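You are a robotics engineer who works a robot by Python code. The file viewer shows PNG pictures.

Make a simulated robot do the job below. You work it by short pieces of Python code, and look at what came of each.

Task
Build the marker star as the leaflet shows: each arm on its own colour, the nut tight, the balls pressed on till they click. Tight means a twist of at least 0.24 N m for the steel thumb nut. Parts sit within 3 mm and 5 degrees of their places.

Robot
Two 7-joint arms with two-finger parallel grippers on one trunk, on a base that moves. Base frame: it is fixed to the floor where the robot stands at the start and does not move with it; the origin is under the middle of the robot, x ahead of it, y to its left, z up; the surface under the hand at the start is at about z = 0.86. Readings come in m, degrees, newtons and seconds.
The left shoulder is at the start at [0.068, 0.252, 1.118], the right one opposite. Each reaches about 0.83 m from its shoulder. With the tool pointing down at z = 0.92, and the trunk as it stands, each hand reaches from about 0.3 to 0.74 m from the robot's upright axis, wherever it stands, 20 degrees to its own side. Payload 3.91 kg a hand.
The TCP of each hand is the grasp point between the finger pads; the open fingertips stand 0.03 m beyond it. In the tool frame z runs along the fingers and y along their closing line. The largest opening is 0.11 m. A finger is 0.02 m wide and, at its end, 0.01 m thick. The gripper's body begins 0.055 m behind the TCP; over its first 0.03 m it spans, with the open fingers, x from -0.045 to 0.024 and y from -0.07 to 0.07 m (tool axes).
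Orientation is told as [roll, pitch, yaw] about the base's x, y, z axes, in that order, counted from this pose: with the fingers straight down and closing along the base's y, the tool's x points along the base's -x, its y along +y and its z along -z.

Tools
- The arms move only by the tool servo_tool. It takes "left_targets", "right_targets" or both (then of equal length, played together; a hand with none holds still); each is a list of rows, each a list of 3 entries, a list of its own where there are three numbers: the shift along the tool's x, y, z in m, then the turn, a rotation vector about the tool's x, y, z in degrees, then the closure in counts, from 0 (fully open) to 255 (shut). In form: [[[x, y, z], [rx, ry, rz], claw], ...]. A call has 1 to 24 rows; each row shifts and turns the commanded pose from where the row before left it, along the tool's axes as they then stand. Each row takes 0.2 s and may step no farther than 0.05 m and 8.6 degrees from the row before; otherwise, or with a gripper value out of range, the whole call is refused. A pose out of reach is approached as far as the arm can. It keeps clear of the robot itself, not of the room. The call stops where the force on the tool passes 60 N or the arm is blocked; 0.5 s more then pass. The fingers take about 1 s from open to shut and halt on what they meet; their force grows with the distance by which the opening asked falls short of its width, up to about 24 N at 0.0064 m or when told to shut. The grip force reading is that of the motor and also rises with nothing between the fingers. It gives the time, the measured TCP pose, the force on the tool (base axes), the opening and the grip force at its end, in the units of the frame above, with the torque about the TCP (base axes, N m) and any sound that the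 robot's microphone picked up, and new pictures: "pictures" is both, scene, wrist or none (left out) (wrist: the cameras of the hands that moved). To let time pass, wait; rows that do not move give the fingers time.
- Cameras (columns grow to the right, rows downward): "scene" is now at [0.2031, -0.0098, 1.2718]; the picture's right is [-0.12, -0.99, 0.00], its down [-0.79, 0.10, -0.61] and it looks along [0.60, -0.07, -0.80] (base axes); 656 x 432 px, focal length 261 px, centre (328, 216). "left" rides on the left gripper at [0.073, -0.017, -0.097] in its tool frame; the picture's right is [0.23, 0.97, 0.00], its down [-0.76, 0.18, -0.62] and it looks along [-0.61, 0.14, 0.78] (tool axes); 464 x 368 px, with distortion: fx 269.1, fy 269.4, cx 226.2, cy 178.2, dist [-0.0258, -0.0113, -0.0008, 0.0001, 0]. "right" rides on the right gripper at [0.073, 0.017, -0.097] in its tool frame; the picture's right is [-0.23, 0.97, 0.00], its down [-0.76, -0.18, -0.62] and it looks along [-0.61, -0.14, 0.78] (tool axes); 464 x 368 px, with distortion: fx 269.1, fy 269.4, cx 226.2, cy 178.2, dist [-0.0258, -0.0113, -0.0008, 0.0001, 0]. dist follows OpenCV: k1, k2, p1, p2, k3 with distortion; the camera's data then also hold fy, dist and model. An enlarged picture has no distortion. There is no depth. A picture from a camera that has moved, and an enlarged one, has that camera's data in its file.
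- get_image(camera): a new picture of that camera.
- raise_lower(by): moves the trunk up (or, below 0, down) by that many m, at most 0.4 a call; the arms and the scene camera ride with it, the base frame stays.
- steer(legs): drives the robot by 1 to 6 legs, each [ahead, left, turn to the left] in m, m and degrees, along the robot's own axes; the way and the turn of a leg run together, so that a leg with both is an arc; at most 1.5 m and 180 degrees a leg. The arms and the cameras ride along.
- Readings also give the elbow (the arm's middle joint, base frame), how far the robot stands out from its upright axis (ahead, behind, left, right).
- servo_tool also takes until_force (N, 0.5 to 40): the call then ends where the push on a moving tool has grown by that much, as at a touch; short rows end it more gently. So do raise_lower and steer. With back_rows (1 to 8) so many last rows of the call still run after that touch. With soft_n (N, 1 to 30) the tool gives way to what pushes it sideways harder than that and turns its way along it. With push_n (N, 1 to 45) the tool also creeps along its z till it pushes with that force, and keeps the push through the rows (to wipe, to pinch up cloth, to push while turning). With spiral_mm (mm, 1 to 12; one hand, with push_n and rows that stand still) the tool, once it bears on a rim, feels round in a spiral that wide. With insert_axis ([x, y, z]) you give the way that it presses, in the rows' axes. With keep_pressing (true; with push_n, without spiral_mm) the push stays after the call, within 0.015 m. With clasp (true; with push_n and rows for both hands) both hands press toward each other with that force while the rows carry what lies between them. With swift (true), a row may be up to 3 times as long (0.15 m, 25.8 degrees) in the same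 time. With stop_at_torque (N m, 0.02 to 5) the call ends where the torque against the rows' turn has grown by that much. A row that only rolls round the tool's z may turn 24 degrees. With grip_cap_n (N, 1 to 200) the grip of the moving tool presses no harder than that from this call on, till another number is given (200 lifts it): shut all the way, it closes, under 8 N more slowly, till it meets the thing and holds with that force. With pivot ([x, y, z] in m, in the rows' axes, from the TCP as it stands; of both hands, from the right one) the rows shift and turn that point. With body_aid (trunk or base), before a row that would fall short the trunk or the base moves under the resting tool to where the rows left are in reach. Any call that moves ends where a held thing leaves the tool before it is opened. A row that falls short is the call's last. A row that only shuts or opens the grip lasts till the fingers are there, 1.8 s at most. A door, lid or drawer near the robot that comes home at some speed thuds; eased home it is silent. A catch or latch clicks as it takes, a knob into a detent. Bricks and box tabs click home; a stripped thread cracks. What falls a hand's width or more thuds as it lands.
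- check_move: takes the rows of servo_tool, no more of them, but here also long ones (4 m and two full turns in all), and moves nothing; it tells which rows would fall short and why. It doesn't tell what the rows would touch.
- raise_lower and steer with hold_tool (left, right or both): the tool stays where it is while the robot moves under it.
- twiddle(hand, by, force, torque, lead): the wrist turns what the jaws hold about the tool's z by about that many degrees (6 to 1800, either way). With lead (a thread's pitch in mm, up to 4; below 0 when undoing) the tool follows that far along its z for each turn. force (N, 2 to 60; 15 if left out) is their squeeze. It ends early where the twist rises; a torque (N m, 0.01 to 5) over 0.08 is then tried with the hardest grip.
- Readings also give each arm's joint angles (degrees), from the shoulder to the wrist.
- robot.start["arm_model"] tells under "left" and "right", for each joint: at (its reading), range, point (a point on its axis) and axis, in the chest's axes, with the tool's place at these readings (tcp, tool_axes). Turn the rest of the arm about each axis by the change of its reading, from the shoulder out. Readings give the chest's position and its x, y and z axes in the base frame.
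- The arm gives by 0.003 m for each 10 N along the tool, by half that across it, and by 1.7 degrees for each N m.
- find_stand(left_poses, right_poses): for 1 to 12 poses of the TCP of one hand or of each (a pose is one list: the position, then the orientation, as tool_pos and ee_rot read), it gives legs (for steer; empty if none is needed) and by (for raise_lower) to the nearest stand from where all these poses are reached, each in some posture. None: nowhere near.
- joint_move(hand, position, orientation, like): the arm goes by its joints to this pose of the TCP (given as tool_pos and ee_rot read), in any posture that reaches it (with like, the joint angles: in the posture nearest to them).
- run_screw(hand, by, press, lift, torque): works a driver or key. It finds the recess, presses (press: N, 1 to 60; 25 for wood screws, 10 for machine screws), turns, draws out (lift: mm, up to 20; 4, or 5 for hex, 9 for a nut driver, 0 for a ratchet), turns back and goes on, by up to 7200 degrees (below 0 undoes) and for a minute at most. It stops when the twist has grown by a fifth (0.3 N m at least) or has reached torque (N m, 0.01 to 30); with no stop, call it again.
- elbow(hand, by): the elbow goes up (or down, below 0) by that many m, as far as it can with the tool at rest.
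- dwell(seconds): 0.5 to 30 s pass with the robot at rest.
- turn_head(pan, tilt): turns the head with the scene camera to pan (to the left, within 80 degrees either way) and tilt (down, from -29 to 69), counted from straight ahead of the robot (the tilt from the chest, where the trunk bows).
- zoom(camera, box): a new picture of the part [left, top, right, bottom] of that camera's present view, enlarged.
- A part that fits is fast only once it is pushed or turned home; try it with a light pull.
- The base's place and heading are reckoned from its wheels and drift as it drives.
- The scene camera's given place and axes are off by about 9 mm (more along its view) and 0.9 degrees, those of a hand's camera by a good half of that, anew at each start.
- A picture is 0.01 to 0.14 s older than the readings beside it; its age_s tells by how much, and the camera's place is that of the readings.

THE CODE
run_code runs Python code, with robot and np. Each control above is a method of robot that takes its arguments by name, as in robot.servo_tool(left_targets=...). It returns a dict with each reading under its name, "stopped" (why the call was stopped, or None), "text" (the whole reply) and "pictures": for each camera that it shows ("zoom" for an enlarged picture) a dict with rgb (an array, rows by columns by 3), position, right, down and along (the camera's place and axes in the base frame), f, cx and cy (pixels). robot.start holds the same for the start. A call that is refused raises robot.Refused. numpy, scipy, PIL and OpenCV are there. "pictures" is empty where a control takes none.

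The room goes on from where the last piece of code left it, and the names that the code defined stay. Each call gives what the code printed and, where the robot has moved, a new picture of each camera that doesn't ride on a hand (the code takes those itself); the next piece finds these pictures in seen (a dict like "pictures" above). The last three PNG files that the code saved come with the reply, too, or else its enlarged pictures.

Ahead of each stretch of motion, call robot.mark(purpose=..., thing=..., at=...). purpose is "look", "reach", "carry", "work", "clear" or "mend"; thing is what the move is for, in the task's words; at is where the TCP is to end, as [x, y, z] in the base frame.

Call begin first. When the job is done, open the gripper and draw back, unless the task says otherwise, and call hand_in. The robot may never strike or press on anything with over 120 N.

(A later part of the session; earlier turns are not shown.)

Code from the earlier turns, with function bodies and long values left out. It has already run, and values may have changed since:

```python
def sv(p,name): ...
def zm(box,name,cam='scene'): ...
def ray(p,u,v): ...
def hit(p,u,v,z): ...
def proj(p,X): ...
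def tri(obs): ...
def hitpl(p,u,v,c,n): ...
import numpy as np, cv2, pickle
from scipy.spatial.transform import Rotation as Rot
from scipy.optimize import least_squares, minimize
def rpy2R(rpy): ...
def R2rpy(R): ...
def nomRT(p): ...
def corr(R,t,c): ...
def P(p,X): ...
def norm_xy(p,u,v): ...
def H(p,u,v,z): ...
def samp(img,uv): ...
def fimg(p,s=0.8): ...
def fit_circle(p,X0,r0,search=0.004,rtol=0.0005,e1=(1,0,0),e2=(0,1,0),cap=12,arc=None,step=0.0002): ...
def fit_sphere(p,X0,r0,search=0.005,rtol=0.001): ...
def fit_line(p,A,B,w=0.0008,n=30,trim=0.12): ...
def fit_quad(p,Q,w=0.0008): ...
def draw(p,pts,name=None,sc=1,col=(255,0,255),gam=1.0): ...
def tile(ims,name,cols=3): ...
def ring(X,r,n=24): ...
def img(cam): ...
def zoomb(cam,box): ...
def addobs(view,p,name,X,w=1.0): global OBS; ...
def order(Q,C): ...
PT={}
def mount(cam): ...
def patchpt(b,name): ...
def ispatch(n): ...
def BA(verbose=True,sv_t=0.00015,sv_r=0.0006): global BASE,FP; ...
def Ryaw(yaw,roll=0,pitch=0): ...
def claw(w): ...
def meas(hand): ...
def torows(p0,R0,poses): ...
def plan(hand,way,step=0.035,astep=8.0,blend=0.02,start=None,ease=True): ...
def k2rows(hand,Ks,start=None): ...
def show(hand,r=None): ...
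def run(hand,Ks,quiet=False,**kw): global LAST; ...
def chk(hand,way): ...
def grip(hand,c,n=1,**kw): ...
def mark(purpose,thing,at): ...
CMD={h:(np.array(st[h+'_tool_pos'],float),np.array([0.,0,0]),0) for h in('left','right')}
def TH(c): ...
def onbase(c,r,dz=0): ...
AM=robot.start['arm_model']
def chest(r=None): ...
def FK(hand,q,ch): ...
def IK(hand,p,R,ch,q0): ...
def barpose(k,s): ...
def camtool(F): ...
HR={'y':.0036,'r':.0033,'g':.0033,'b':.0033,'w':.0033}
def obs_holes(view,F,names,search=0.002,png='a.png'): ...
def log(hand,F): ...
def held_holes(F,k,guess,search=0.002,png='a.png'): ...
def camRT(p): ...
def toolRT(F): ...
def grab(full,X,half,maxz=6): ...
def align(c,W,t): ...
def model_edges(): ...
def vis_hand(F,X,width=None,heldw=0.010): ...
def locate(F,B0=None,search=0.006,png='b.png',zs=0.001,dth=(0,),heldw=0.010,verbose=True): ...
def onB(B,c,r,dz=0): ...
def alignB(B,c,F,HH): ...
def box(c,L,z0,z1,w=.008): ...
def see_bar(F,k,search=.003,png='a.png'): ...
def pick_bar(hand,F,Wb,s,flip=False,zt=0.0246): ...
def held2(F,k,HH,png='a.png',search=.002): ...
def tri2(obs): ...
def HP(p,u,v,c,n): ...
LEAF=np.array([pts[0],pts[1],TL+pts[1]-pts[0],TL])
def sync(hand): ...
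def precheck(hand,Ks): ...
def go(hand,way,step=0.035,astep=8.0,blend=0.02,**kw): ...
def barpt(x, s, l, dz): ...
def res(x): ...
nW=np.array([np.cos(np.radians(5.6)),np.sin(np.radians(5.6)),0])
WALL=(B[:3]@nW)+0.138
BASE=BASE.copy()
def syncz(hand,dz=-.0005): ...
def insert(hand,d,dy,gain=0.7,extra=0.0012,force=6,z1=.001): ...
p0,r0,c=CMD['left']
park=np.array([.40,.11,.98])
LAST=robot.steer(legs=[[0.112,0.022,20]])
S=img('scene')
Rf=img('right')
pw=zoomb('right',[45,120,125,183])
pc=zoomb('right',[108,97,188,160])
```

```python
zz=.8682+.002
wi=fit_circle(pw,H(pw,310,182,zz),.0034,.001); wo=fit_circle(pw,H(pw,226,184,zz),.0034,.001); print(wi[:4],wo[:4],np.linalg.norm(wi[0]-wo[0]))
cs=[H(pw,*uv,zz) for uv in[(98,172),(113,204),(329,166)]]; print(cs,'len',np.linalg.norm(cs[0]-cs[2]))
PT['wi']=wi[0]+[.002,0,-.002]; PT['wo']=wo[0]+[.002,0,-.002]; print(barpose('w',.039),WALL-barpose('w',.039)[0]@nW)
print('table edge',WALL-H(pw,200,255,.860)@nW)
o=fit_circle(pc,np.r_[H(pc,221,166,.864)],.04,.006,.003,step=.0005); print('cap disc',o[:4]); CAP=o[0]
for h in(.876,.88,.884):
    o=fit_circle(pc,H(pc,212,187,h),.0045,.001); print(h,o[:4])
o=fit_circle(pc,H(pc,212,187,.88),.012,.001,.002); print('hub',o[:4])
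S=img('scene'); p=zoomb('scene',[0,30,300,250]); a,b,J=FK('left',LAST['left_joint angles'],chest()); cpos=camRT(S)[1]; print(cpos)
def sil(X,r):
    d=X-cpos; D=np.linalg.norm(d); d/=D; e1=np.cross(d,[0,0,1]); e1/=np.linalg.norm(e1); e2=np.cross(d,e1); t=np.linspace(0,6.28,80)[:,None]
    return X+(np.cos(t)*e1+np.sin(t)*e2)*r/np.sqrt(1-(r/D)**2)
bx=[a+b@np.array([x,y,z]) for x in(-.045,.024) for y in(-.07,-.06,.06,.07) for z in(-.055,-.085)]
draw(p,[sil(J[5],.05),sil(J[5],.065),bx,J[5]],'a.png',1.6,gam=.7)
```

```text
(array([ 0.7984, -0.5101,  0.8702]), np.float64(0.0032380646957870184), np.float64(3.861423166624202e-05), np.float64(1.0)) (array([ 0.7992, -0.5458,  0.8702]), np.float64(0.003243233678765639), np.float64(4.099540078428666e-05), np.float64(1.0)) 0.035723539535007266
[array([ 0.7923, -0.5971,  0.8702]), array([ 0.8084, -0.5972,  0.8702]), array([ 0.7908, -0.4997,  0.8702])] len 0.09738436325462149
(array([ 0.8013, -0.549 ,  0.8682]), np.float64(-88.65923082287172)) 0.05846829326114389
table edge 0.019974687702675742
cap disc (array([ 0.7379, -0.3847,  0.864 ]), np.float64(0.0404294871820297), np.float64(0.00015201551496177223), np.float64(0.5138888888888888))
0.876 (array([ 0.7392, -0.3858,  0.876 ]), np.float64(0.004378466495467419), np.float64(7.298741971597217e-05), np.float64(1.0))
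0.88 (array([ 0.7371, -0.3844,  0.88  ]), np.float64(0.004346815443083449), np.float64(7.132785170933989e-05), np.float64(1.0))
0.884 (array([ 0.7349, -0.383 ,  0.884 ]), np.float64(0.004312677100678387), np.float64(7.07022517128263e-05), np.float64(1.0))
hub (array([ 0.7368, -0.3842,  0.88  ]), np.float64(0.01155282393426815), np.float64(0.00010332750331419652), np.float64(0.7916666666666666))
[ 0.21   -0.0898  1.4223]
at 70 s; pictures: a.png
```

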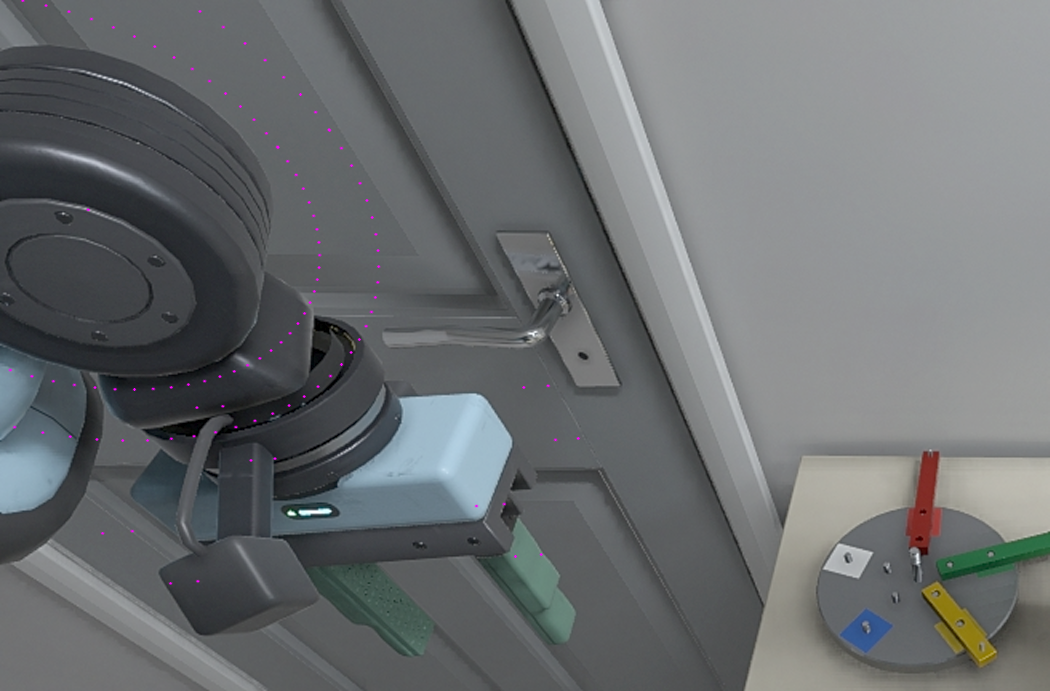

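```python
def leafdist(X):
    X=np.atleast_2d(X); o=LEAF[0]; e1=LEAF[1]-o; e2=LEAF[3]-o; l1=np.linalg.norm(e1); e1=e1/l1; e2=e2-e1*(e2@e1); l2=np.linalg.norm(e2); e2=e2/l2
    d=X-o; return np.linalg.norm(d-np.clip(d@e1,0,l1)[:,None]*e1-np.clip(d@e2,0,l2)[:,None]*e2,axis=1)
def clear(hand,q,ch):
    a,b,J=FK(hand,q,ch); s=np.linspace(0,1,14)[:,None]
    up=J[1]+(J[3]-J[1])*s; fo=np.vstack([J[3]+(J[4]-J[3])*s[::3],J[4]+(J[5]-J[4])*s]); ha=J[5]+(a-b[:,2]*.1-J[5])*s
    pts=np.array([a+b@np.array(v) for v in[(x,y,z) for x in(-.025,.025) for y in(-.07,.07) for z in(-.055,-.11)]+[(.10,y,z) for y in(-.045,.045) for z in(-.08,-.13)]])
    lf=min(leafdist(up).min()-.06,leafdist(fo).min()-.055,leafdist(ha).min()-.05,leafdist(pts).min())
    wl=WALL-max((pts@nW).max(),(ha@nW).max()+.05,J[3]@nW+.07)
    return lf,wl
def chest_at(x,y,th,bow=8.8,dx=-.008,z=1.258):
    Rz=Rot.from_euler('z',th,degrees=True).as_matrix(); return Rz@Rot.from_euler('y',bow,degrees=True).as_matrix(),np.array([x,y,z])+Rz@[dx,0,0]
def IKe(hand,p,R,ch,q0,ez,we=.03):
    lim=np.array(AM[hand]['range']); lim=lim.copy(); lim[6]=[-720,720]; q0=np.clip(q0,lim[:,0]+3.1,lim[:,1]-3.1)
    def f(q):
        a,b,J=FK(hand,q,ch); return np.r_[(a-p)*1e3,Rot.from_matrix(b@R.T).as_rotvec(degrees=True)*2,(J[3][2]-ez)*1e3*we]
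    s=least_squares(f,q0,bounds=(lim[:,0]+3,lim[:,1]-3),max_nfev=50); return s.x,np.linalg.norm(s.fun[:6])
WG=np.array([.775,-.5515,.893]); CG=np.array([.739,-.385,.897]); BG=np.array([.709,-.158,.893])
import time; t0=time.time()
q0=np.array([120,20,-110,70,-60,70,-100.])
for x,y,th in[(.108,-.1,12),(.07,-.15,45),(.075,-.2,35),(.075,-.2,50),(.075,-.2,65),(.08,-.26,50),(.08,-.26,65),(.12,-.22,20),(.16,-.25,30)]:
    ch=chest_at(x,y,th); print((x,y,th))
    for nm,p,yw in[('W',WG,-85),('C',CG,6),('B',BG,8),('Wp',onbase('white',.067,.035),78),('Cp',onbase('white',0,.05),6)]:
        q,e=IKe('right',p,Ryaw(yw),ch,q0,1.33,.01); print('   ',nm,round(e,1),q.round(0),FK('right',q,ch)[2][3].round(3),np.round(clear('right',q,ch),3))
print(time.time()-t0)
```

```text
(0.108, -0.1, 12)
    W 9.5 [  83.   35. -114.   11.  -60.   68. -109.] [ 0.476 -0.449  1.166] [-0.043  0.023]
    C 0.0 [ 104.   33. -144.   56.  -52.   53. -167.] [ 0.489 -0.448  1.257] [-0.     0.054]
    B 0.0 [ 103.    9. -144.   56.  -49.   52. -146.] [ 0.504 -0.31   1.257] [0.007 0.062]
    Wp 13.0 [  82.  -20.  -90.   23. -101.   73. -202.] [ 0.426 -0.145  1.17 ] [0.098 0.096]
    Cp 0.0 [ 105.  -15. -144.   49.  -42.   57. -128.] [ 0.461 -0.176  1.265] [0.105 0.131]
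(0.07, -0.15, 45)
    W 0.0 [ -3.  90. -29.  56. -64.  57. -92.] [ 0.508 -0.539  1.238] [-0.005  0.015]
    C 0.0 [ 122.   88. -144.   84.  -86.   59. -146.] [ 0.516 -0.53   1.243] [-0.005  0.054]
    B 0.0 [ 113.   55. -144.   86.  -76.   49. -122.] [ 0.587 -0.362  1.28 ] [0.038 0.062]
    Wp 0.0 [ 106.   13. -144.   58.  -49.   53. -186.] [ 0.531 -0.13   1.269] [0.116 0.087]
    Cp 0.1 [ 113.   26. -142.   79.  -63.   49. -103.] [ 0.562 -0.195  1.305] [0.106 0.131]
(0.075, -0.2, 35)
    W 0.0 [ 106.   69. -144.   57.  -57.   54.  -85.] [ 0.515 -0.572  1.249] [0.002 0.015]
    C 0.0 [ 112.   61. -144.   78.  -71.   51. -144.] [ 0.538 -0.527  1.272] [0.014 0.054]
    B 0.0 [ 107.   29. -144.   68.  -58.   49. -130.] [ 0.559 -0.349  1.273] [0.028 0.062]
    Wp 12.4 [  86.  -11. -112.   11.  -74.   69. -201.] [ 0.432 -0.146  1.175] [0.098 0.095]
    Cp 0.0 [ 105.    1. -144.   50.  -45.   57. -119.] [ 0.495 -0.198  1.265] [0.089 0.131]
(0.075, -0.2, 50)
    W 0.0 [ 27.  98. -70.  68. -57.  48. -86.] [ 0.534 -0.564  1.275] [0.017 0.015]
    C 0.0 [  22.   94.  -48.   90.  -86.   56. -139.] [ 0.544 -0.552  1.258] [0.009 0.054]
    B 0.0 [ 113.   57. -144.   87.  -77.   49. -116.] [ 0.608 -0.373  1.28 ] [0.046 0.062]
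    Wp 0.0 [ 104.   13. -144.   51.  -47.   55. -186.] [ 0.531 -0.138  1.258] [0.103 0.087]
    Cp 0.0 [ 112.   25. -144.   76.  -59.   49. -102.] [ 0.567 -0.197  1.304] [0.106 0.131]
(0.075, -0.2, 65)
    W 0.0 [  50.  109. -117.   70.  -26.   38. -108.] [ 0.574 -0.492  1.309] [0.042 0.015]
    C 0.0 [  49.  112.  -95.   97.  -72.   37. -146.] [ 0.572 -0.488  1.325] [0.038 0.054]
    B 0.0 [ 122.   89. -144.  100.  -96.   59. -111.] [ 0.623 -0.408  1.242] [0.04  0.062]
    Wp 0.0 [ 111.   39. -144.   76.  -64.   49. -170.] [ 0.599 -0.134  1.29 ] [0.112 0.087]
    Cp 0.0 [ 118.   51. -144.   94.  -78.   51.  -88.] [ 0.626 -0.203  1.304] [0.11  0.129]
(0.08, -0.26, 50)
    W 0.0 [ 28.  97. -64.  76. -69.  50. -72.] [ 0.541 -0.621  1.272] [0.015 0.015]
    C 0.0 [ 121.   85. -144.   92.  -89.   58. -130.] [ 0.568 -0.583  1.25 ] [0.013 0.054]
    B 0.0 [ 111.   46. -144.   81.  -70.   48. -116.] [ 0.611 -0.373  1.281] [0.048 0.062]
    Wp 2.1 [  87.   -1. -120.   11.  -62.   72. -197.] [ 0.464 -0.145  1.175] [0.086 0.088]
    Cp 0.0 [ 108.   15. -144.   60.  -50.   53. -109.] [ 0.541 -0.206  1.283] [0.09  0.131]
(0.08, -0.26, 65)
    W 0.0 [  51.  111. -108.   80.  -45.   36.  -88.] [ 0.575 -0.554  1.318] [0.042 0.015]
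    C 0.0 [  47.  108.  -87.  100.  -80.   42. -133.] [ 0.591 -0.533  1.313] [0.04  0.054]
    B 0.0 [ 118.   76. -144.   96.  -89.   54. -106.] [ 0.644 -0.4    1.263] [0.055 0.062]
    Wp 0.0 [ 107.   28. -144.   60.  -53.   53. -177.] [ 0.569 -0.142  1.271] [0.1   0.087]
    Cp 0.0 [ 115.   40. -144.   83.  -68.   50.  -93.] [ 0.606 -0.203  1.304] [0.108 0.131]
(0.12, -0.22, 20)
    W 0.0 [ 104.   48. -144.   57.  -54.   53.  -81.] [ 0.521 -0.592  1.254] [0.006 0.015]
    C 0.0 [ 109.   36. -144.   72.  -62.   49. -144.] [ 0.543 -0.525  1.279] [0.019 0.054]
    B 0.1 [ 103.    5. -144.   54.  -48.   53. -136.] [ 0.534 -0.347  1.253] [0.014 0.062]
    Wp 41.6 [  82.  -20.  -90.   24. -104.   61. -192.] [ 0.441 -0.22   1.167] [0.045 0.112]
    Cp 6.3 [  84.  -20.  -91.   21.  -99.   76. -124.] [ 0.444 -0.219  1.179] [0.043 0.136]
(0.16, -0.25, 30)
    W 0.0 [ 115.   72. -144.   84.  -79.   53.  -59.] [ 0.557 -0.672  1.265] [0.015 0.015]
    C 0.0 [ 114.   53. -144.   94.  -82.   48. -123.] [ 0.608 -0.579  1.288] [0.039 0.054]
    B 0.1 [ 109.   17. -144.   76.  -61.   45. -116.] [ 0.615 -0.368  1.289] [0.05  0.062]
    Wp 20.1 [  83.  -20.  -90.   17. -100.   69. -190.] [ 0.477 -0.194  1.172] [0.045 0.098]
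    Cp 0.0 [ 103.  -15. -144.   45.  -42.   58. -113.] [ 0.521 -0.215  1.256] [0.073 0.131]
3.3089303970336914
at 70 s; pictures: none, as the robot has not moved
```

```python
def Rtilt(yaw,tilt):
    # tilt>0: wrist leans to the camera's side (tool +x)
    return Ryaw(yaw,0,-tilt)
print(Rtilt(0,20)[:,2])
def tcp_for(X,R,zt): return np.array(X)-R[:,2]*zt
q0=np.array([115,60,-88,90,88,-90,0.])
for nm,kw in[('low',dict(bow=28.4,dx=.0497,z=1.128)),('mid',dict(bow=19,dx=.023,z=1.19)),('high',{})]:
  for x,y,th in[(.075,-.13,-30),(.08,-.15,-45),(.085,-.2,-30),(.085,-.2,-45),(.085,-.2,-60),(.06,-.17,-45)]:
    ch=chest_at(x,y,th,**kw); print(nm,(x,y,th),FK('left',q0,ch)[2][1].round(3))
    for n_,X,R in[('W35',[.775,-.5515,.864],Rtilt(95.6,-35)),('W50',[.775,-.5515,.864],Rtilt(95.6,-50)),('C',[.739,-.385,.869],Ryaw(-20)),('C20',[.739,-.385,.869],Rtilt(-84,20)),('Bp',onbase('blue',.064,.005),Ryaw(-30))]:
        p=tcp_for(X,R,.028); wz=(p-R[:,2]*.19)[2]; q,e=IKe('left',p,R,ch,q0,(wz+ch[1][2])/2,.01); print('   ',n_,round(e,1),q.round(0),FK('left',q,ch)[2][3].round(3),np.round(clear('left',q,ch),3))
```

```text
.059] [0.055 0.015]
    C 0.0 [116.  37. -92.  67.  90. -86.  55.] [ 0.631 -0.097  1.108] [0.048 0.052]
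    C20 0.0 [114.  50. -91.  84.  90. -65.  -6.] [ 0.639 -0.017  1.101] [0.075 0.034]
    Bp 0.0 [119. 130. -95. 140.  86. -88.  26.] [0.367 0.309 1.113] [0.218 0.173]
low (0.085, -0.2, -30) [ 0.269 -0.015  1.118]
    W35 2.4 [110.  -5. -75.  11.  98. -58. 133.] [ 0.524 -0.228  1.079] [-0.049  0.017]
    W50 0.0 [106.  11. -85.  39. 113. -40. 136.] [ 0.569 -0.146  1.051] [0.014 0.015]
    C 0.0 [117.  17. -93.  54.  91. -86.  46.] [ 0.588 -0.117  1.107] [0.013 0.052]
    C20 0.0 [115.  32. -93.  73.  94. -66. -14.] [ 0.603 -0.031  1.101] [0.058 0.034]
    Bp 0.0 [120. 109. -96. 134.  87. -87.  25.] [0.362 0.305 1.113] [0.218 0.173]
low (0.085, -0.2, -45) [ 0.311 -0.069  1.118]
    W35 0.0 [112.  36. -92.  61.  99. -48. 162.] [ 0.633 -0.15   1.085] [0.018 0.015]
    W50 0.0 [107.  43. -91.  70. 104. -31. 156.] [ 0.639 -0.108  1.066] [0.056 0.015]
    C 0.0 [116.  46. -92.  79.  89. -86.  58.] [ 0.644 -0.092  1.107] [0.059 0.052]
    C20 0.0 [113.  59. -91.  92.  89. -65.  -6.] [ 0.64  -0.017  1.101] [0.076 0.034]
    Bp 0.0 [119. 138. -95. 137.  86. -88.  14.] [0.323 0.265 1.113] [0.217 0.173]
low (0.085, -0.2, -60) [ 0.337 -0.132  1.118]
    W35 0.0 [ 107.   64.  -86.   82.   91.  -48. -189.] [ 0.669 -0.136  1.085] [0.019 0.015]
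    W50 0.0 [  99.   70.  -84.   87.   95.  -28. -194.] [ 0.666 -0.099  1.074] [0.045 0.015]
    C 0.0 [113.  73. -89.  95.  88. -86.  62.] [ 0.668 -0.085  1.107] [0.054 0.052]
    C20 0.0 [ 87.  85. -64. 106.  88. -65.  -4.] [ 0.649 -0.014  1.101] [0.079 0.034]
    Bp 24.3 [  34.  144. -100.  129.  161.  -20.  -50.] [0.512 0.004 1.369] [0.168 0.154]
low (0.06, -0.17, -45) [ 0.286 -0.039  1.118]
    W35 0.0 [111.  26. -88.  42. 104. -52. 150.] [ 0.589 -0.175  1.078] [-0.012  0.015]
    W50 0.0 [104.  35. -83.  54. 107. -37. 146.] [ 0.602 -0.123  1.051] [0.043 0.015]
    C 0.0 [116.  39. -92.  66.  90. -86.  52.] [ 0.614 -0.104  1.108] [0.035 0.052]
    C20 0.0 [114.  53. -91.  82.  92. -65. -11.] [ 0.619 -0.024  1.101] [0.066 0.034]
    Bp 0.0 [119. 130. -95. 135.  87. -87.  20.] [0.345 0.289 1.113] [0.218 0.173]
mid (0.075, -0.13, -30) [0.237 0.067 1.183]
    W35 62.1 [ 93. -10. -80.  11.  94. -30. 138.] [ 0.466 -0.162  1.1  ] [-0.051  0.061]
    W50 50.7 [ 89.  -8. -64.  11.  97. -26. 124.] [ 0.469 -0.153  1.087] [-0.041  0.056]
    C 20.8 [101.  -7. -95.  11.  92. -72.  28.] [ 0.483 -0.154  1.133] [-0.055  0.065]
    C20 0.0 [101.   8. -97.  32. 103. -62. -33.] [ 0.532 -0.083  1.132] [0.01  0.034]
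    Bp 0.0 [ 17.  88. -14. 127.  79. -78.  39.] [0.428 0.341 1.166] [0.218 0.173]
mid (0.08, -0.15, -45) [ 0.288 -0.001  1.183]
    W35 6.2 [ 96.   8. -88.  11. 113. -49. 132.] [ 0.53  -0.22   1.109] [-0.052  0.019]
    W50 0.0 [ 94.  20. -96.  30. 135. -33. 123.] [ 0.569 -0.16   1.097] [-0.011  0.015]
    C 0.0 [101.  30. -92.  53.  88. -81.  48.] [ 0.599 -0.115  1.138] [0.018 0.052]
    C20 0.0 [ 97.  45. -90.  73.  89. -60. -12.] [ 0.617 -0.03   1.132] [0.061 0.034]
    Bp 0.0 [ 119.  124. -114.  135.   75.  -83.   29.] [0.382 0.317 1.144] [0.218 0.173]
mid (0.085, -0.2, -30) [ 0.247 -0.003  1.183]
    W35 24.5 [ 94.  -5. -79.  11. 100. -43. 131.] [ 0.495 -0.213  1.106] [-0.046  0.034]
    W50 13.3 [ 91.  -2. -75.  11. 117. -39. 114.] [ 0.501 -0.198  1.09 ] [-0.047  0.026]
    C 0.0 [102.   8. -96.  33.  92. -80.  35.] [ 0.543 -0.152  1.138] [-0.033  0.052]
    C20 0.0 [100.  26. -93.  60.  94. -61. -22.] [ 0.574 -0.052  1.132] [0.038 0.034]
    Bp 0.0 [ 132.  105. -126.  128.   77.  -83.   26.] [0.368 0.306 1.144] [0.218 0.173]
mid (0.085, -0.2, -45) [ 0.293 -0.051  1.183]
    W35 0.0 [ 97.  27. -93.  43. 107. -45. 148.] [ 0.594 -0.179  1.116] [-0.024  0.015]
    W50 0.0 [ 92.  34. -91.  53. 118. -29. 137.] [ 0.605 -0.134  1.097] [0.024 0.015]
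    C 0.0 [100.  40. -91.  68.  86. -81.  53.] [ 0.62  -0.105  1.139] [0.036 0.052]
    C20 0.0 [ 95.  53. -88.  83.  87. -60. -11.] [ 0.622 -0.028  1.132] [0.064 0.034]
    Bp 0.0 [ 117.  132. -111.  133.   75.  -83.   18.] [0.338 0.277 1.144] [0.218 0.173]
mid (0.085, -0.2, -60) [ 0.324 -0.11   1.183]
    W35 0.0 [  89.   57.  -84.   70.   93.  -43. -196.] [ 0.649 -0.15   1.116] [0.011 0.015]
    W50 0.0 [  79.   61.  -77.   75.  100.  -25. -205.] [ 0.647 -0.113  1.097] [0.041 0.015]
    C 0.0 [ 91.  67. -82.  87.  83. -81.  60.] [ 0.655 -0.093  1.138] [0.059 0.052]
    C20 0.0 [ 68.  78. -61.  98.  83. -60.  -6.] [ 0.642 -0.021  1.132] [0.073 0.034]
    Bp 0.1 [  63.  144. -108.  132.   91.  -32.   11.] [0.422 0.157 1.358] [0.216 0.172]
mid (0.06, -0.17, -45) [ 0.268 -0.021  1.183]
    W35 7.4 [ 96.  10. -87.  11. 114. -49. 129.] [ 0.519 -0.229  1.109] [-0.049  0.02 ]
    W50 0.0 [ 94.  21. -96.  27. 139. -36. 118.] [ 0.551 -0.177  1.096] [-0.029  0.015]
    C 0.0 [101.  32. -92.  51.  88. -81.  45.] [ 0.583 -0.124  1.138] [0.004 0.052]
    C20 0.0 [ 97.  47. -89.  71.  91. -60. -16.] [ 0.598 -0.039  1.132] [0.051 0.034]
    Bp 0.0 [ 119.  125. -113.  131.   76.  -83.   23.] [0.358 0.298 1.144] [0.218 0.173]
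high (0.075, -0.13, -30) [0.211 0.082 1.255]
    W35 102.5 [ 79.  -9. -98.  11. 108. -18. 140.] [ 0.431 -0.141  1.139] [-0.052  0.09 ]
    W50 94.6 [  80.  -10. -137.   11.    7.   12.  283.] [ 0.433 -0.134  1.13 ] [-0.051  0.088]
    C 45.1 [ 84.  -6. -98.  11.  91. -56.  28.] [ 0.452 -0.131  1.166] [-0.051  0.081]
    C20 19.6 [ 82.  -2. -94.  11. 104. -51. -46.] [ 0.465 -0.112  1.159] [-0.031  0.049]
    Bp 0.0 [ 33.  78. -46. 117.  70. -76.  36.] [0.42  0.332 1.181] [0.218 0.173]
high (0.08, -0.15, -45) [0.267 0.02  1.255]
    W35 39.2 [ 78.   6. -78.  11. 101. -32. 132.] [ 0.494 -0.196  1.141] [-0.055  0.044]
    W50 30.2 [ 75.   8. -75.  11. 123. -27. 112.] [ 0.498 -0.184  1.126] [-0.047  0.039]
    C 0.8 [ 84.   9. -99.  11.  98. -74.  26.] [ 0.511 -0.19   1.168] [-0.03   0.052]
    C20 0.0 [ 81.  35. -90.  54.  92. -54. -23.] [ 0.579 -0.058  1.166] [0.036 0.034]
    Bp 0.0 [ 118.  116. -135.  127.   66.  -74.   32.] [0.403 0.318 1.192] [0.218 0.173]
high (0.085, -0.2, -30) [0.221 0.012 1.255]
    W35 59.5 [ 78.  -5. -89.  11. 107. -27. 130.] [ 0.457 -0.194  1.14 ] [-0.054  0.062]
    W50 51.7 [ 76.  -4. -90.  11. 133. -22. 110.] [ 0.46  -0.184  1.127] [-0.051  0.059]
    C 16.7 [  85.   -2. -100.   11.   96.  -67.   23.] [ 0.477 -0.184  1.168] [-0.041  0.063]
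    C20 0.0 [ 84.  14. -96.  33. 103. -56. -39.] [ 0.522 -0.103  1.166] [-0.003  0.034]
    Bp 0.0 [ 124.   93. -144.  118.   74.  -65.   29.] [0.399 0.295 1.234] [0.218 0.173]
high (0.085, -0.2, -45) [ 0.272 -0.03   1.255]
    W35 15.0 [ 78.  10. -79.  11. 107. -41. 126.] [ 0.514 -0.231  1.143] [-0.047  0.026]
    W50 6.7 [ 75.  13. -78.  11. 132. -37. 105.] [ 0.519 -0.214  1.125] [-0.049  0.02 ]
    C 0.0 [ 83.  30. -91.  47.  86. -74.  43.] [ 0.578 -0.136  1.172] [0.003 0.052]
    C20 0.0 [ 78.  45. -87.  67.  88. -54. -19.] [ 0.593 -0.051  1.166] [0.045 0.034]
    Bp 0.0 [ 118.  127. -130.  125.   66.  -77.   21.] [0.355 0.284 1.178] [0.218 0.173]
high (0.085, -0.2, -60) [ 0.309 -0.084  1.255]
    W35 0.0 [  76.   45.  -89.   49.  107.  -37. -212.] [ 0.613 -0.183  1.157] [-0.006  0.015]
    W50 0.0 [  69.   50.  -85.   55.  128.  -21. -234.] [ 0.616 -0.147  1.139] [0.014 0.015]
    C 0.0 [ 73.  58. -80.  73.  81. -75.  55.] [ 0.632 -0.108  1.172] [0.047 0.052]
    C20 0.0 [ 56.  69. -65.  85.  80. -54. -11.] [ 0.627 -0.035  1.166] [0.063 0.034]
    Bp 0.0 [  93.  144. -123.  127.   70.  -59.   18.] [0.369 0.245 1.263] [0.218 0.173]
high (0.06, -0.17, -45) [ 0.247 -0.     1.255]
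    W35 40.1 [ 78.   9. -79.  11. 104. -32. 129.] [ 0.483 -0.207  1.141] [-0.054  0.046]
    W50 31.8 [ 75.  11. -74.  11. 123. -28. 109.] [ 0.486 -0.194  1.126] [-0.054  0.042]
    C 2.3 [ 84.  12. -97.  11.  97. -73.  24.] [ 0.501 -0.199  1.168] [-0.033  0.053]
    C20 0.0 [ 81.  36. -89.  51.  94. -55. -28.] [ 0.561 -0.07   1.166] [0.025 0.034]
    Bp 0.0 [ 117.  117. -132.  122.   69.  -74.   26.] [0.38  0.3   1.194] [0.218 0.173]
at 70 s; pictures: none, as the robot has not moved
```

```python
mark('reach','blue arm',BG)
go('left',[(np.array([.60,-.02,1.115]),8,claw(.034))])
mark('look','free room on the right for the turn',CMD['left'][0])
r=robot.turn_head(pan=-75,tilt=35); LAST=r
```

```text
left t 72.4 pos [ 0.6009 -0.0208  1.1156] rot [0.1, 0.2, 7.8] cmd [ 0.6   -0.02   1.115] [0. 0. 8.] F [0.3, -0.3, -0.5] T [0.03, -0.01, 0.0] w 0.0358 gf 0.1 stop None {"left joints allow a turn about the tool's z of": [230.0, -110.0], 'stops so far': 1}
at 74 s; pictures: scene
```

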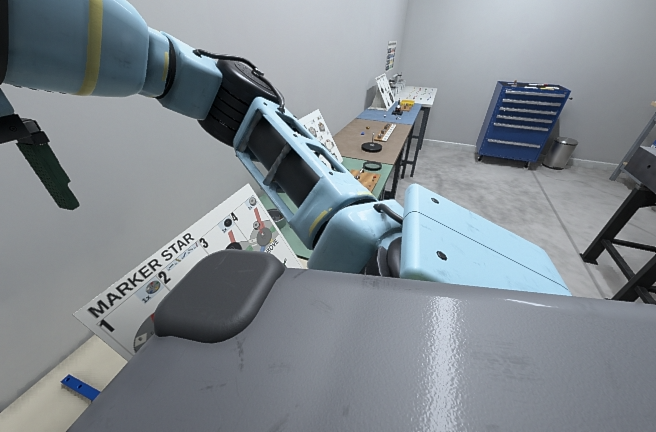

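```python
mark('reach','blue arm',BG)
LAST=robot.steer(legs=[[-0.002,-0.095,-57]],hold_tool='left'); print(LAST['text']); sync('left'); sync('right')
if not LAST['stopped']:
    LAST=robot.turn_head(pan=50,tilt=48)
```

```text
time: 82.5
left_tool_pos: [0.6005, -0.0128, 1.1142]
left_ee_rot: [-0.1, 0.0, 8.4]
left_force: [0.4, -0.2, -0.6]
left_wrist_torque: [0.01, 0.0, 0.02]
left_grip_width: 0.0358
left_gripper_force: 0.0
left_joint angles: [94.0, 103.3, -76.4, 127.4, 96.5, -96.5, 77.1]
left_elbow: [0.4598, 0.2627, 1.2664]
right_tool_pos: [0.2247, -0.5935, 1.316]
right_ee_rot: [0.1, -0.1, -44.1]
right_force: [0.5, 0.4, -0.2]
right_wrist_torque: [0.03, 0.03, -0.03]
right_grip_width: 0.1098
right_gripper_force: 0.1
right_joint angles: [120.2, 39.2, -73.7, 100.3, -66.2, 115.0, -110.9]
right_elbow: [-0.0324, -0.6836, 1.3622]
trunk travel left (down, up): [-0.508, 0.006]
robot x, y, heading: [0.0851, -0.182, -44.2]
stands out: [0.433, 0.28, 0.649, 0.514]
chest position: [0.0766, -0.1769, 1.2575]
chest axes: [[0.7105, -0.6875, -0.15], [0.6954, 0.7187, -0.0001], [0.1079, -0.1042, 0.9887]]
head pan, tilt: [-75.0, 34.9]
stops so far: 1
at 85 s; pictures: scene
```

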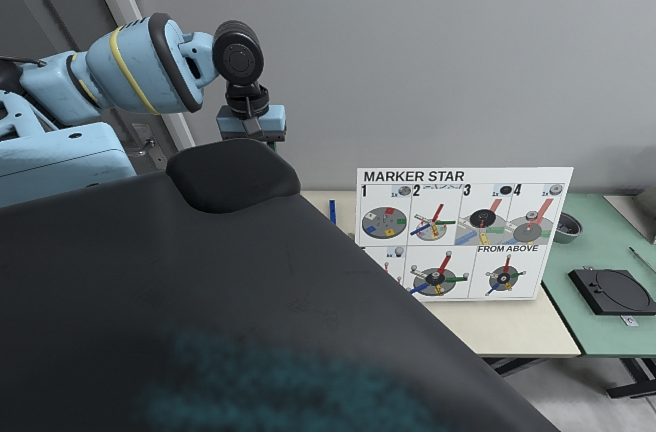

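```python
F=img('left'); B=locate(F,search=.012,dth=(-1.5,-1,-.5,0,.5,1,1.5),heldw=0,png=None)
LAST=robot.raise_lower(by=-0.125); print(LAST['text']); sync('left'); sync('right')
F=img('left'); log('left',F); B=locate(F,B,search=.008,heldw=0)
```

```text
locate [0.6193 0.0464 0.8741] 6.91 d [-0.74  5.57 -0.45] inl 234 / 238 {'red': 42, 'white': 56, 'blue': 56, 'yellow': 38, 'green': 42} rms 0.067 sd [0.02 0.02 0.06 0.15]
time: 87.1
left_tool_pos: [0.5984, -0.0123, 0.991]
left_ee_rot: [-0.2, -0.1, 8.4]
left_force: [0.1, -0.7, -0.2]
left_wrist_torque: [-0.01, 0.0, 0.02]
left_grip_width: 0.0358
left_gripper_force: 0.0
left_joint angles: [68.8, 128.4, -48.1, 135.2, 110.2, -69.7, 66.7]
left_elbow: [0.4197, 0.2232, 1.2779]
right_tool_pos: [0.2246, -0.5933, 1.1911]
right_ee_rot: [0.3, -0.3, -44.2]
right_force: [-0.2, -0.5, -0.4]
right_wrist_torque: [0.0, 0.01, 0.01]
right_grip_width: 0.1098
right_gripper_force: 0.1
right_joint angles: [142.2, 42.4, -70.1, 110.2, -58.4, 115.1, -101.6]
right_elbow: [-0.0129, -0.7248, 1.2349]
trunk travel left (down, up): [-0.383, 0.131]
robot x, y, heading: [0.0851, -0.182, -44.1]
stands out: [0.43, 0.297, 0.599, 0.528]
chest position: [0.1198, -0.219, 1.1278]
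chest axes: [[0.633, -0.6121, -0.4741], [0.6951, 0.7189, 0.0], [0.3408, -0.3296, 0.8805]]
head pan, tilt: [50.1, 47.9]
stops so far: 1
camtool [ 0.6003 -0.0125  0.9907] [-0.2  -0.18  8.43] cam-cmd [ 1.9 -0.2 -0.3] read-cmd [0. 0. 0.]
locate [0.6184 0.0469 0.8742] 6.88 d [-1.6   6.08 -0.29] inl 178 / 190 {'red': 18, 'white': 45, 'blue': 56, 'yellow': 44, 'green': 15} rms 0.068 sd [0.02 0.03 0.05 0.19]
at 87 s; pictures: scene, b.png
```

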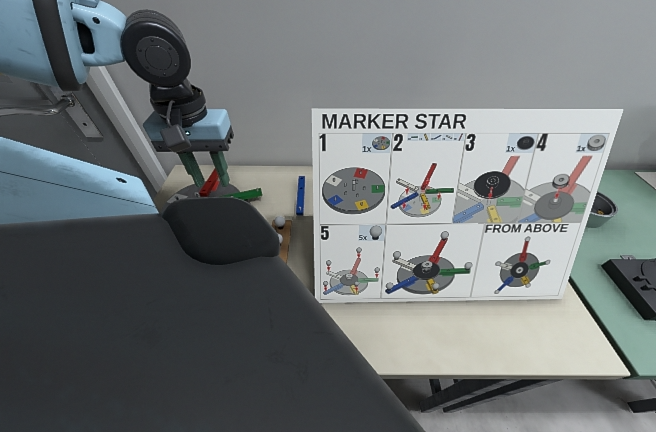

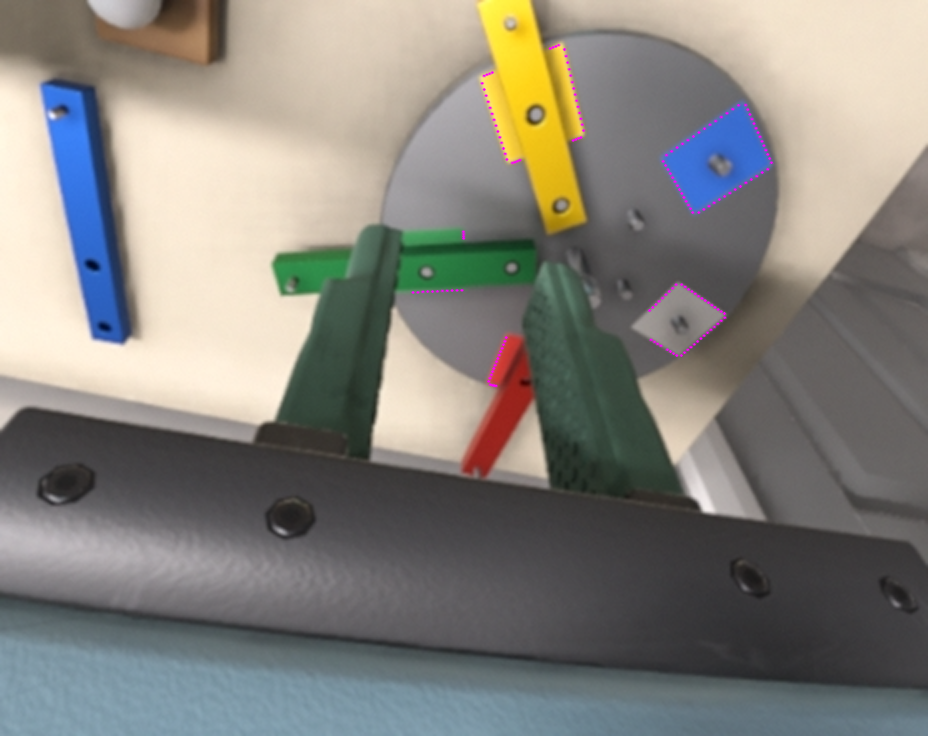

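```python
def reanchor(B):
    global BASE,LEAF,nW,WALL,CAP,WG,CG,BG
    da=B[3]-BASE[3]; Rz=Rot.from_rotvec([0,0,da]); c0=np.r_[BASE[:2],0]; c1=np.r_[B[:2],0]
    T=lambda X: Rz.apply(np.array(X)-c0)+c1
    for n in PT: PT[n]=T(PT[n])
    LEAF=T(LEAF); w=T(nW*WALL); nW=Rz.apply(nW); WALL=w@nW; CAP=T(CAP); WG=T(WG); CG=T(CG); BG=T(BG)
    BASE=BASE.copy(); BASE[:2]=B[:2]; BASE[3]=B[3]
reanchor(B-[0,.001,0,0])
Wb=see_bar(F,'b',.005); PT['bi'],PT['bo']=Wb
S=img('scene'); draw(S,[LEAF],'b.png',1.5)
def arm(hand='left'):
    q=np.array(LAST[hand+'_joint angles']); print('q',q,'elbow',LAST[hand+'_elbow'],'clear leaf,wall',np.round(clear(hand,q,chest()),3))
g,yaw=barpose('b',0.018); yaw=yaw%360-180; print(g,yaw); c=claw(.034)
way=[(np.r_[g[:2],.975],yaw,c),(np.r_[g[:2]-[.0015,0],.915],yaw,c)]
yb=np.degrees(TH('blue'))-180
print(precheck('left',plan('left',way+[(np.r_[g[:2],.89],yaw,c),(np.r_[g[:2],.97],yaw,c),(onbase('blue',.046,.095),yb,c),(onbase('blue',.046,.033),yb,c)])))
go('left',way); arm()
F=img('left'); log('left',F); Wb=see_bar(F,'b',.004)
```

```text
bi [1.68 0.51 0.  ] [0.0034 0.0001 0.9861]
bo [1.57 0.42 0.  ] [0.0035 0.     1.    ]
[ 0.7248 -0.1503  0.8682] 8.183034408742799
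every row is in reach
left t 89.4 pos [ 0.7238 -0.1509  0.9124] rot [0.2, 0.1, 8.5] cmd [ 0.7233 -0.1503  0.915 ] [0.  0.  8.2] F [0.0, -0.1, -0.7] T [0.01, 0.01, 0.0] w 0.0358 gf 0.0 stop None {"left joints allow a turn about the tool's z of": [250.0, -90.0], 'stops so far': 1}
q [ 66.7  75.3 -32.8 107.   80.9 -99.6  77.3] elbow [0.5853, 0.1213, 1.056] clear leaf,wall [0.081 0.047]
camtool [ 0.7253 -0.1516  0.9128] [-0.   -0.01  8.39] cam-cmd [ 1.9 -1.3 -2.2] read-cmd [ 0.5 -0.6 -2.6]
bi [0.68 0.2  0.  ] [0.0034 0.     0.8333]
bo [0.73 0.29 0.  ] [0.0036 0.     0.75  ]
at 89 s; pictures: scene, b.png, a.png
```

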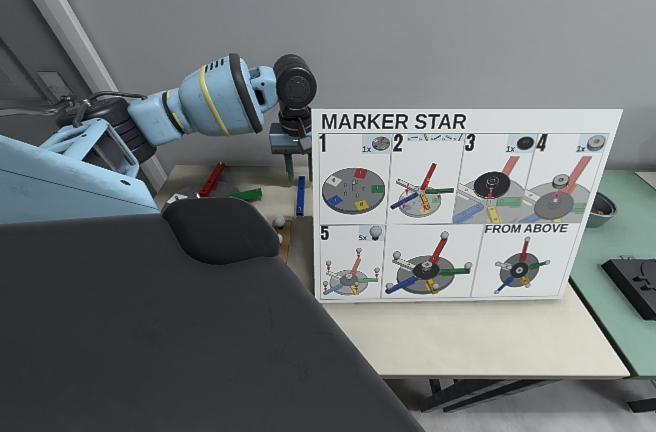

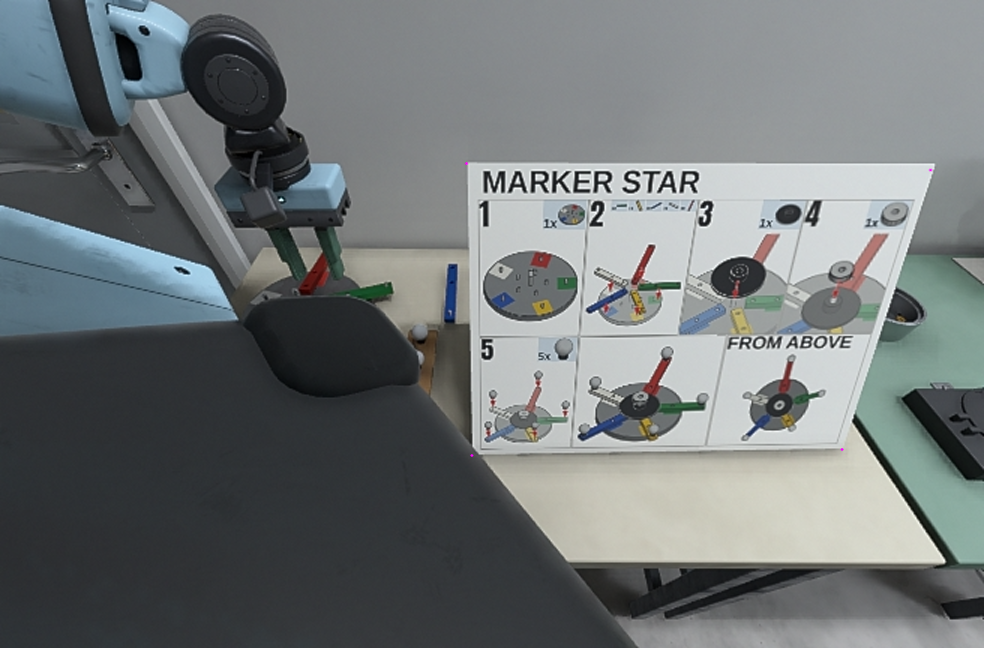

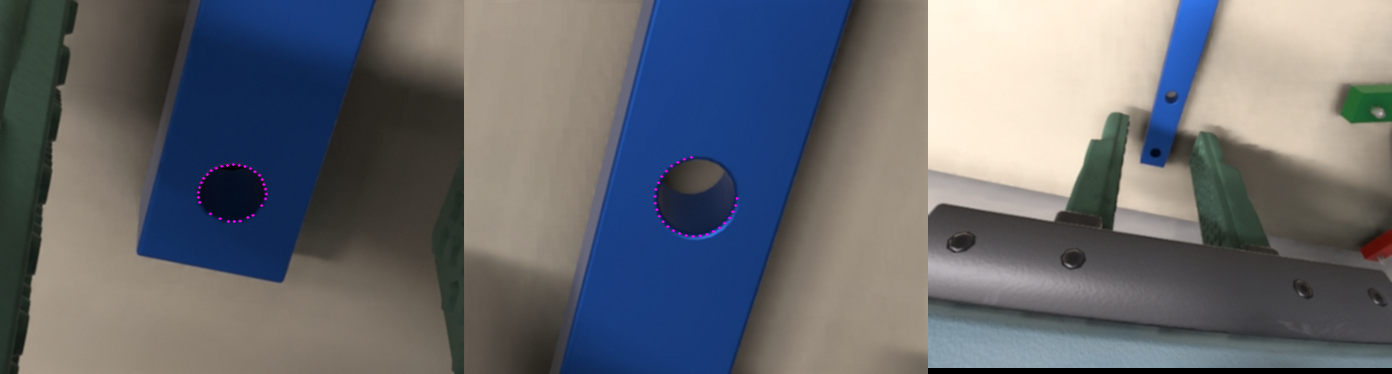

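```python
HR['b']=.0034
HH=pick_bar('left',F,Wb,0.020,flip=True,zt=0.0245)
F=img('left'); log('left',F); HH=held2(F,'b',HH,png='c.png',search=.003)
assert 0.012<LAST['left_grip_width']<0.018
tg=onbase('blue',0.028-HH[0,0],0.0095+0.025+0.015)+[-.0015,0.001,.0005]
mark('carry','blue arm',tg-[0,0,.015])
p0,r0,_=CMD['left']
go('left',[(p0+[0,0,.075],r0[2],255),(np.r_[tg[:2],.975],yb,255),(tg,yb,255)],step=.028,blend=.025); arm()
F=img('left'); log('left',F); HH=held2(F,'b',HH); B=locate(F); d,dy=alignB(B,'blue',F,HH)
```

```text
corr [ -1.7   1.3 -20.1] -0.34
left t 90.7 pos [ 0.7227 -0.1488  0.8926] rot [0.1, 0.1, 8.0] cmd [ 0.7217 -0.149   0.8949] [0.  0.  7.8] F [0.2, 0.5, 0.5] T [0.02, 0.01, 0.01] w 0.0152 gf 23.5 stop None {"left joints allow a turn about the tool's z of": [250.0, -90.0], 'stops so far': 1}
camtool [ 0.7232 -0.15    0.8931] [0.05 0.1  7.97] cam-cmd [ 1.5 -1.  -1.8] read-cmd [ 1.   0.2 -2.3]
hole [-19.41   0.26  24.5 ] [0.0034 0.     0.6389]
hole [16.39 -0.12 24.5 ] [0.0036 0.     0.7361]
spacing 0.0358
scaled [[-19.9, 0.37, 25.16], [16.09, -0.01, 25.16]]
left t 94.2 pos [0.5762 0.0702 0.922 ] rot [0.0, 0.4, -28.8] cmd [0.575  0.0702 0.9245] [  0.    0.  -29.1] F [0.3, 0.3, -0.7] T [0.0, -0.05, -0.02] w 0.0152 gf 23.5 stop None {"left joints allow a turn about the tool's z of": [190.0, -170.0], 'stops so far': 1}
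q [ 80.3 134.4 -76.3 136.1  98.3 -61.9  17.8] elbow [0.3658, 0.2452, 1.2556] clear leaf,wall [0.212 0.159]
camtool [0.578  0.0706 0.9241] [  0.02   0.32 -28.88] cam-cmd [ 2.9  0.4 -0.4] read-cmd [ 1.2  0.  -2.5]
hole [-19.96   0.28  25.16] [0.0035 0.     0.6111]
hole [16.24 -0.02 25.16] [0.0035 0.     0.5694]
spacing 0.0362
scaled [[-19.48, 0.17, 24.52], [16.52, -0.13, 24.52]]
locate [0.6185 0.0464 0.8754] 7.02 d [0.08 0.48 0.92] inl 80 / 102 {'white': 29, 'blue': 15, 'yellow': 22, 'green': 14} rms 0.049 sd [0.03 0.02 0.05 0.26]
shift [ -0.92  -1.34 -14.66] dyaw -0.57 tilt [  0.02   0.32 -28.88]
at 94 s; pictures: scene, c.png, a.png, b.png
```

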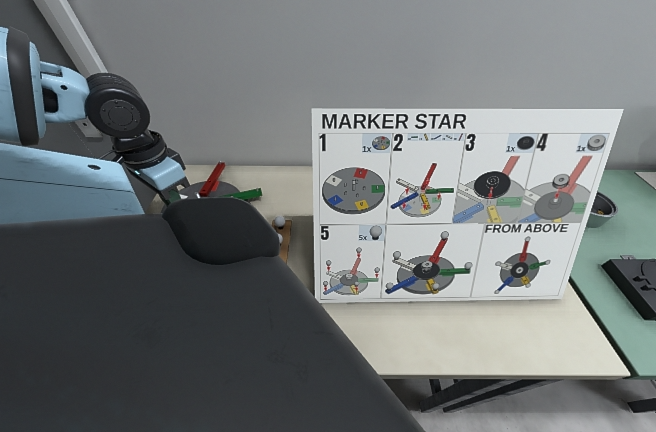

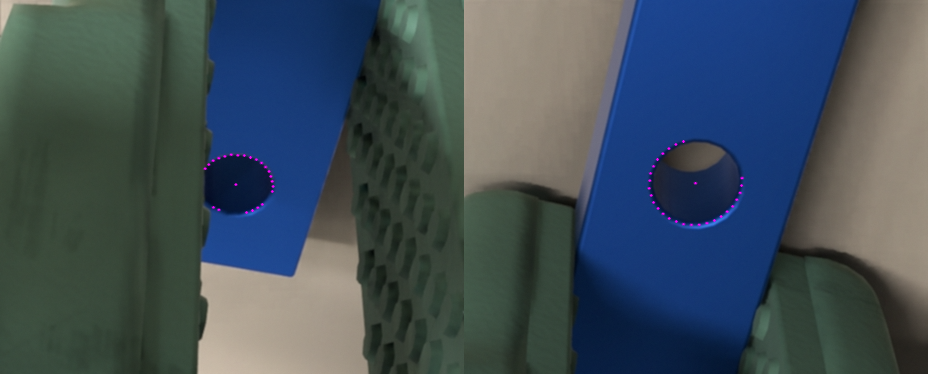

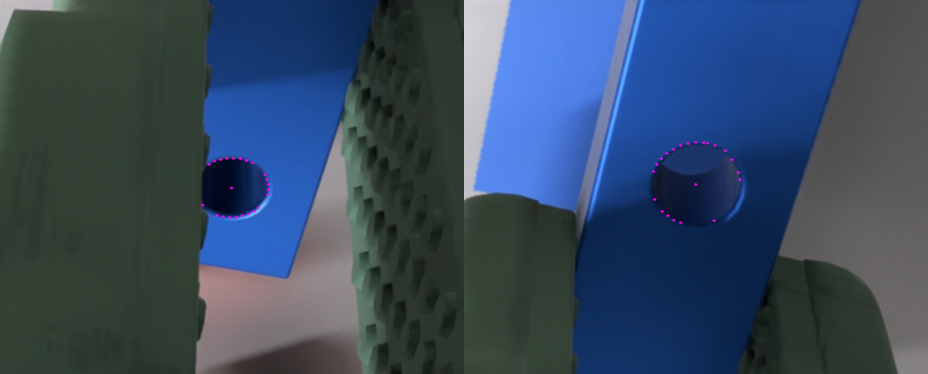

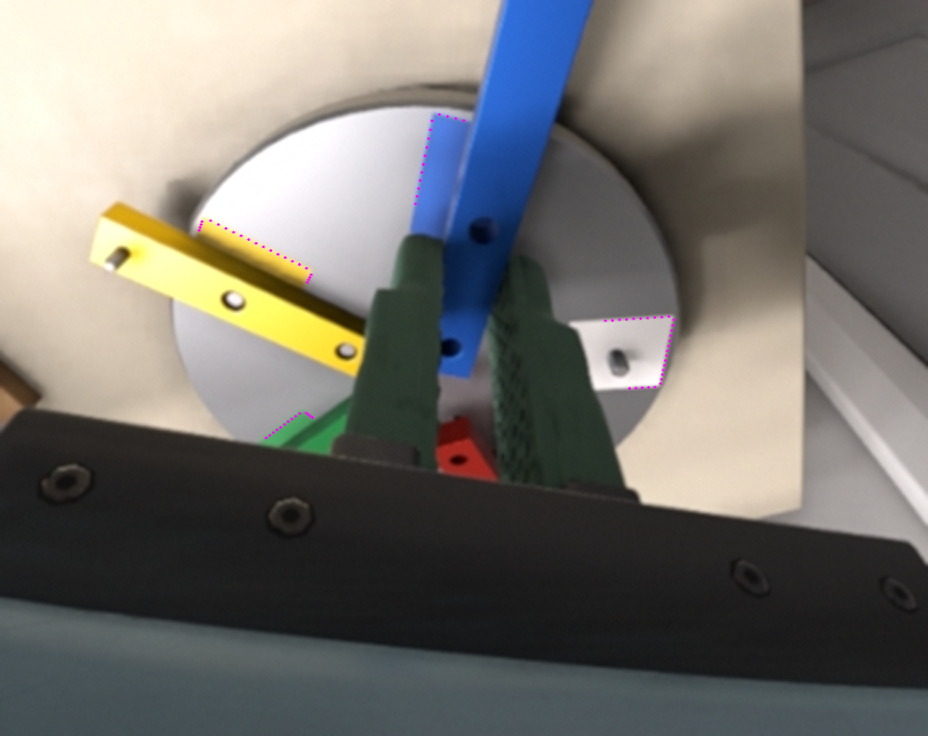

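```python
HH=np.array([[-19.7,.33,24.85],[16.3,.05,24.85]])/1e3; d,dy=alignB(B,'blue',F,HH)
p0,r0,_=CMD['left']
go('left',[(p0+d+[0,0,.0105],r0+[0,0,dy],255)],step=0.003)
F=img('left'); log('left',F); B=locate(F,B,search=.002,png=None); d,dy=alignB(B,'blue',F,HH)
if np.linalg.norm(d[:2])<0.0012:
    r=insert('left',d,dy,gain=0.6,z1=.0005,force=10,extra=.0015)
    F=img('left'); log('left',F); B=locate(F,B,search=.003); HH2=held2(F,'b',HH); d,dy=alignB(B,'blue',F,HH)
```

```text
shift [ -1.2   -1.37 -14.32] dyaw -0.54 tilt [  0.02   0.32 -28.88]
left t 95.0 pos [0.5747 0.0696 0.9197] rot [0.2, 0.4, -29.3] cmd [0.5738 0.0688 0.9207] [  0.    0.  -29.7] F [-0.1, 0.4, -0.2] T [-0.03, -0.01, 0.0] w 0.0152 gf 24.1 stop None {"left joints allow a turn about the tool's z of": [190.0, -170.0], 'stops so far': 1}
camtool [0.5752 0.0689 0.9189] [ -0.05   0.41 -29.34] cam-cmd [ 1.4  0.1 -1.8] read-cmd [ 0.9  0.8 -1. ]
locate [0.6159 0.0462 0.8753] 7.43 d [-2.5   0.28  0.75] inl 48 / 103 {'white': 25, 'blue': 2, 'yellow': 16, 'green': 5} rms 0.069 sd [0.06 0.03 0.07 0.37]
shift [-1.13 -0.16 -9.25] dyaw 0.32 tilt [ -0.05   0.41 -29.34]
left t 96.3 pos [0.5733 0.0697 0.9093] rot [0.3, 0.2, -29.3] cmd [0.5732 0.0687 0.9099] [  0.    0.  -29.3] F [2.1, 2.3, 1.3] T [0.03, -0.1, 0.05] w 0.0152 gf 23.7 stop None {"left joints allow a turn about the tool's z of": [190.0, -150.0], 'stops so far': 1}
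camtool [0.5767 0.0699 0.9102] [  0.33   0.13 -29.24] cam-cmd [3.5 1.2 0.3] read-cmd [ 0.1  1.  -0.6]
locate [0.619  0.0473 0.875 ] 7.01 d [0.61 1.41 0.54] inl 66 / 94 {'white': 30, 'blue': 14, 'yellow': 22} rms 0.035 sd [0.04 0.02 0.04 0.31]
hole [-20.07   0.45  24.85] [0.0031 0.     0.4722]
hole [16.25  0.04 24.85] [0.0033 0.     0.7083]
spacing 0.03632
scaled [[-19.28, 0.27, 23.81], [16.71, -0.13, 23.81]]
shift [ 0.5   0.22 -0.84] dyaw -0.2 tilt [  0.33   0.13 -29.24]
at 96 s; pictures: scene, b.png, a.png
```

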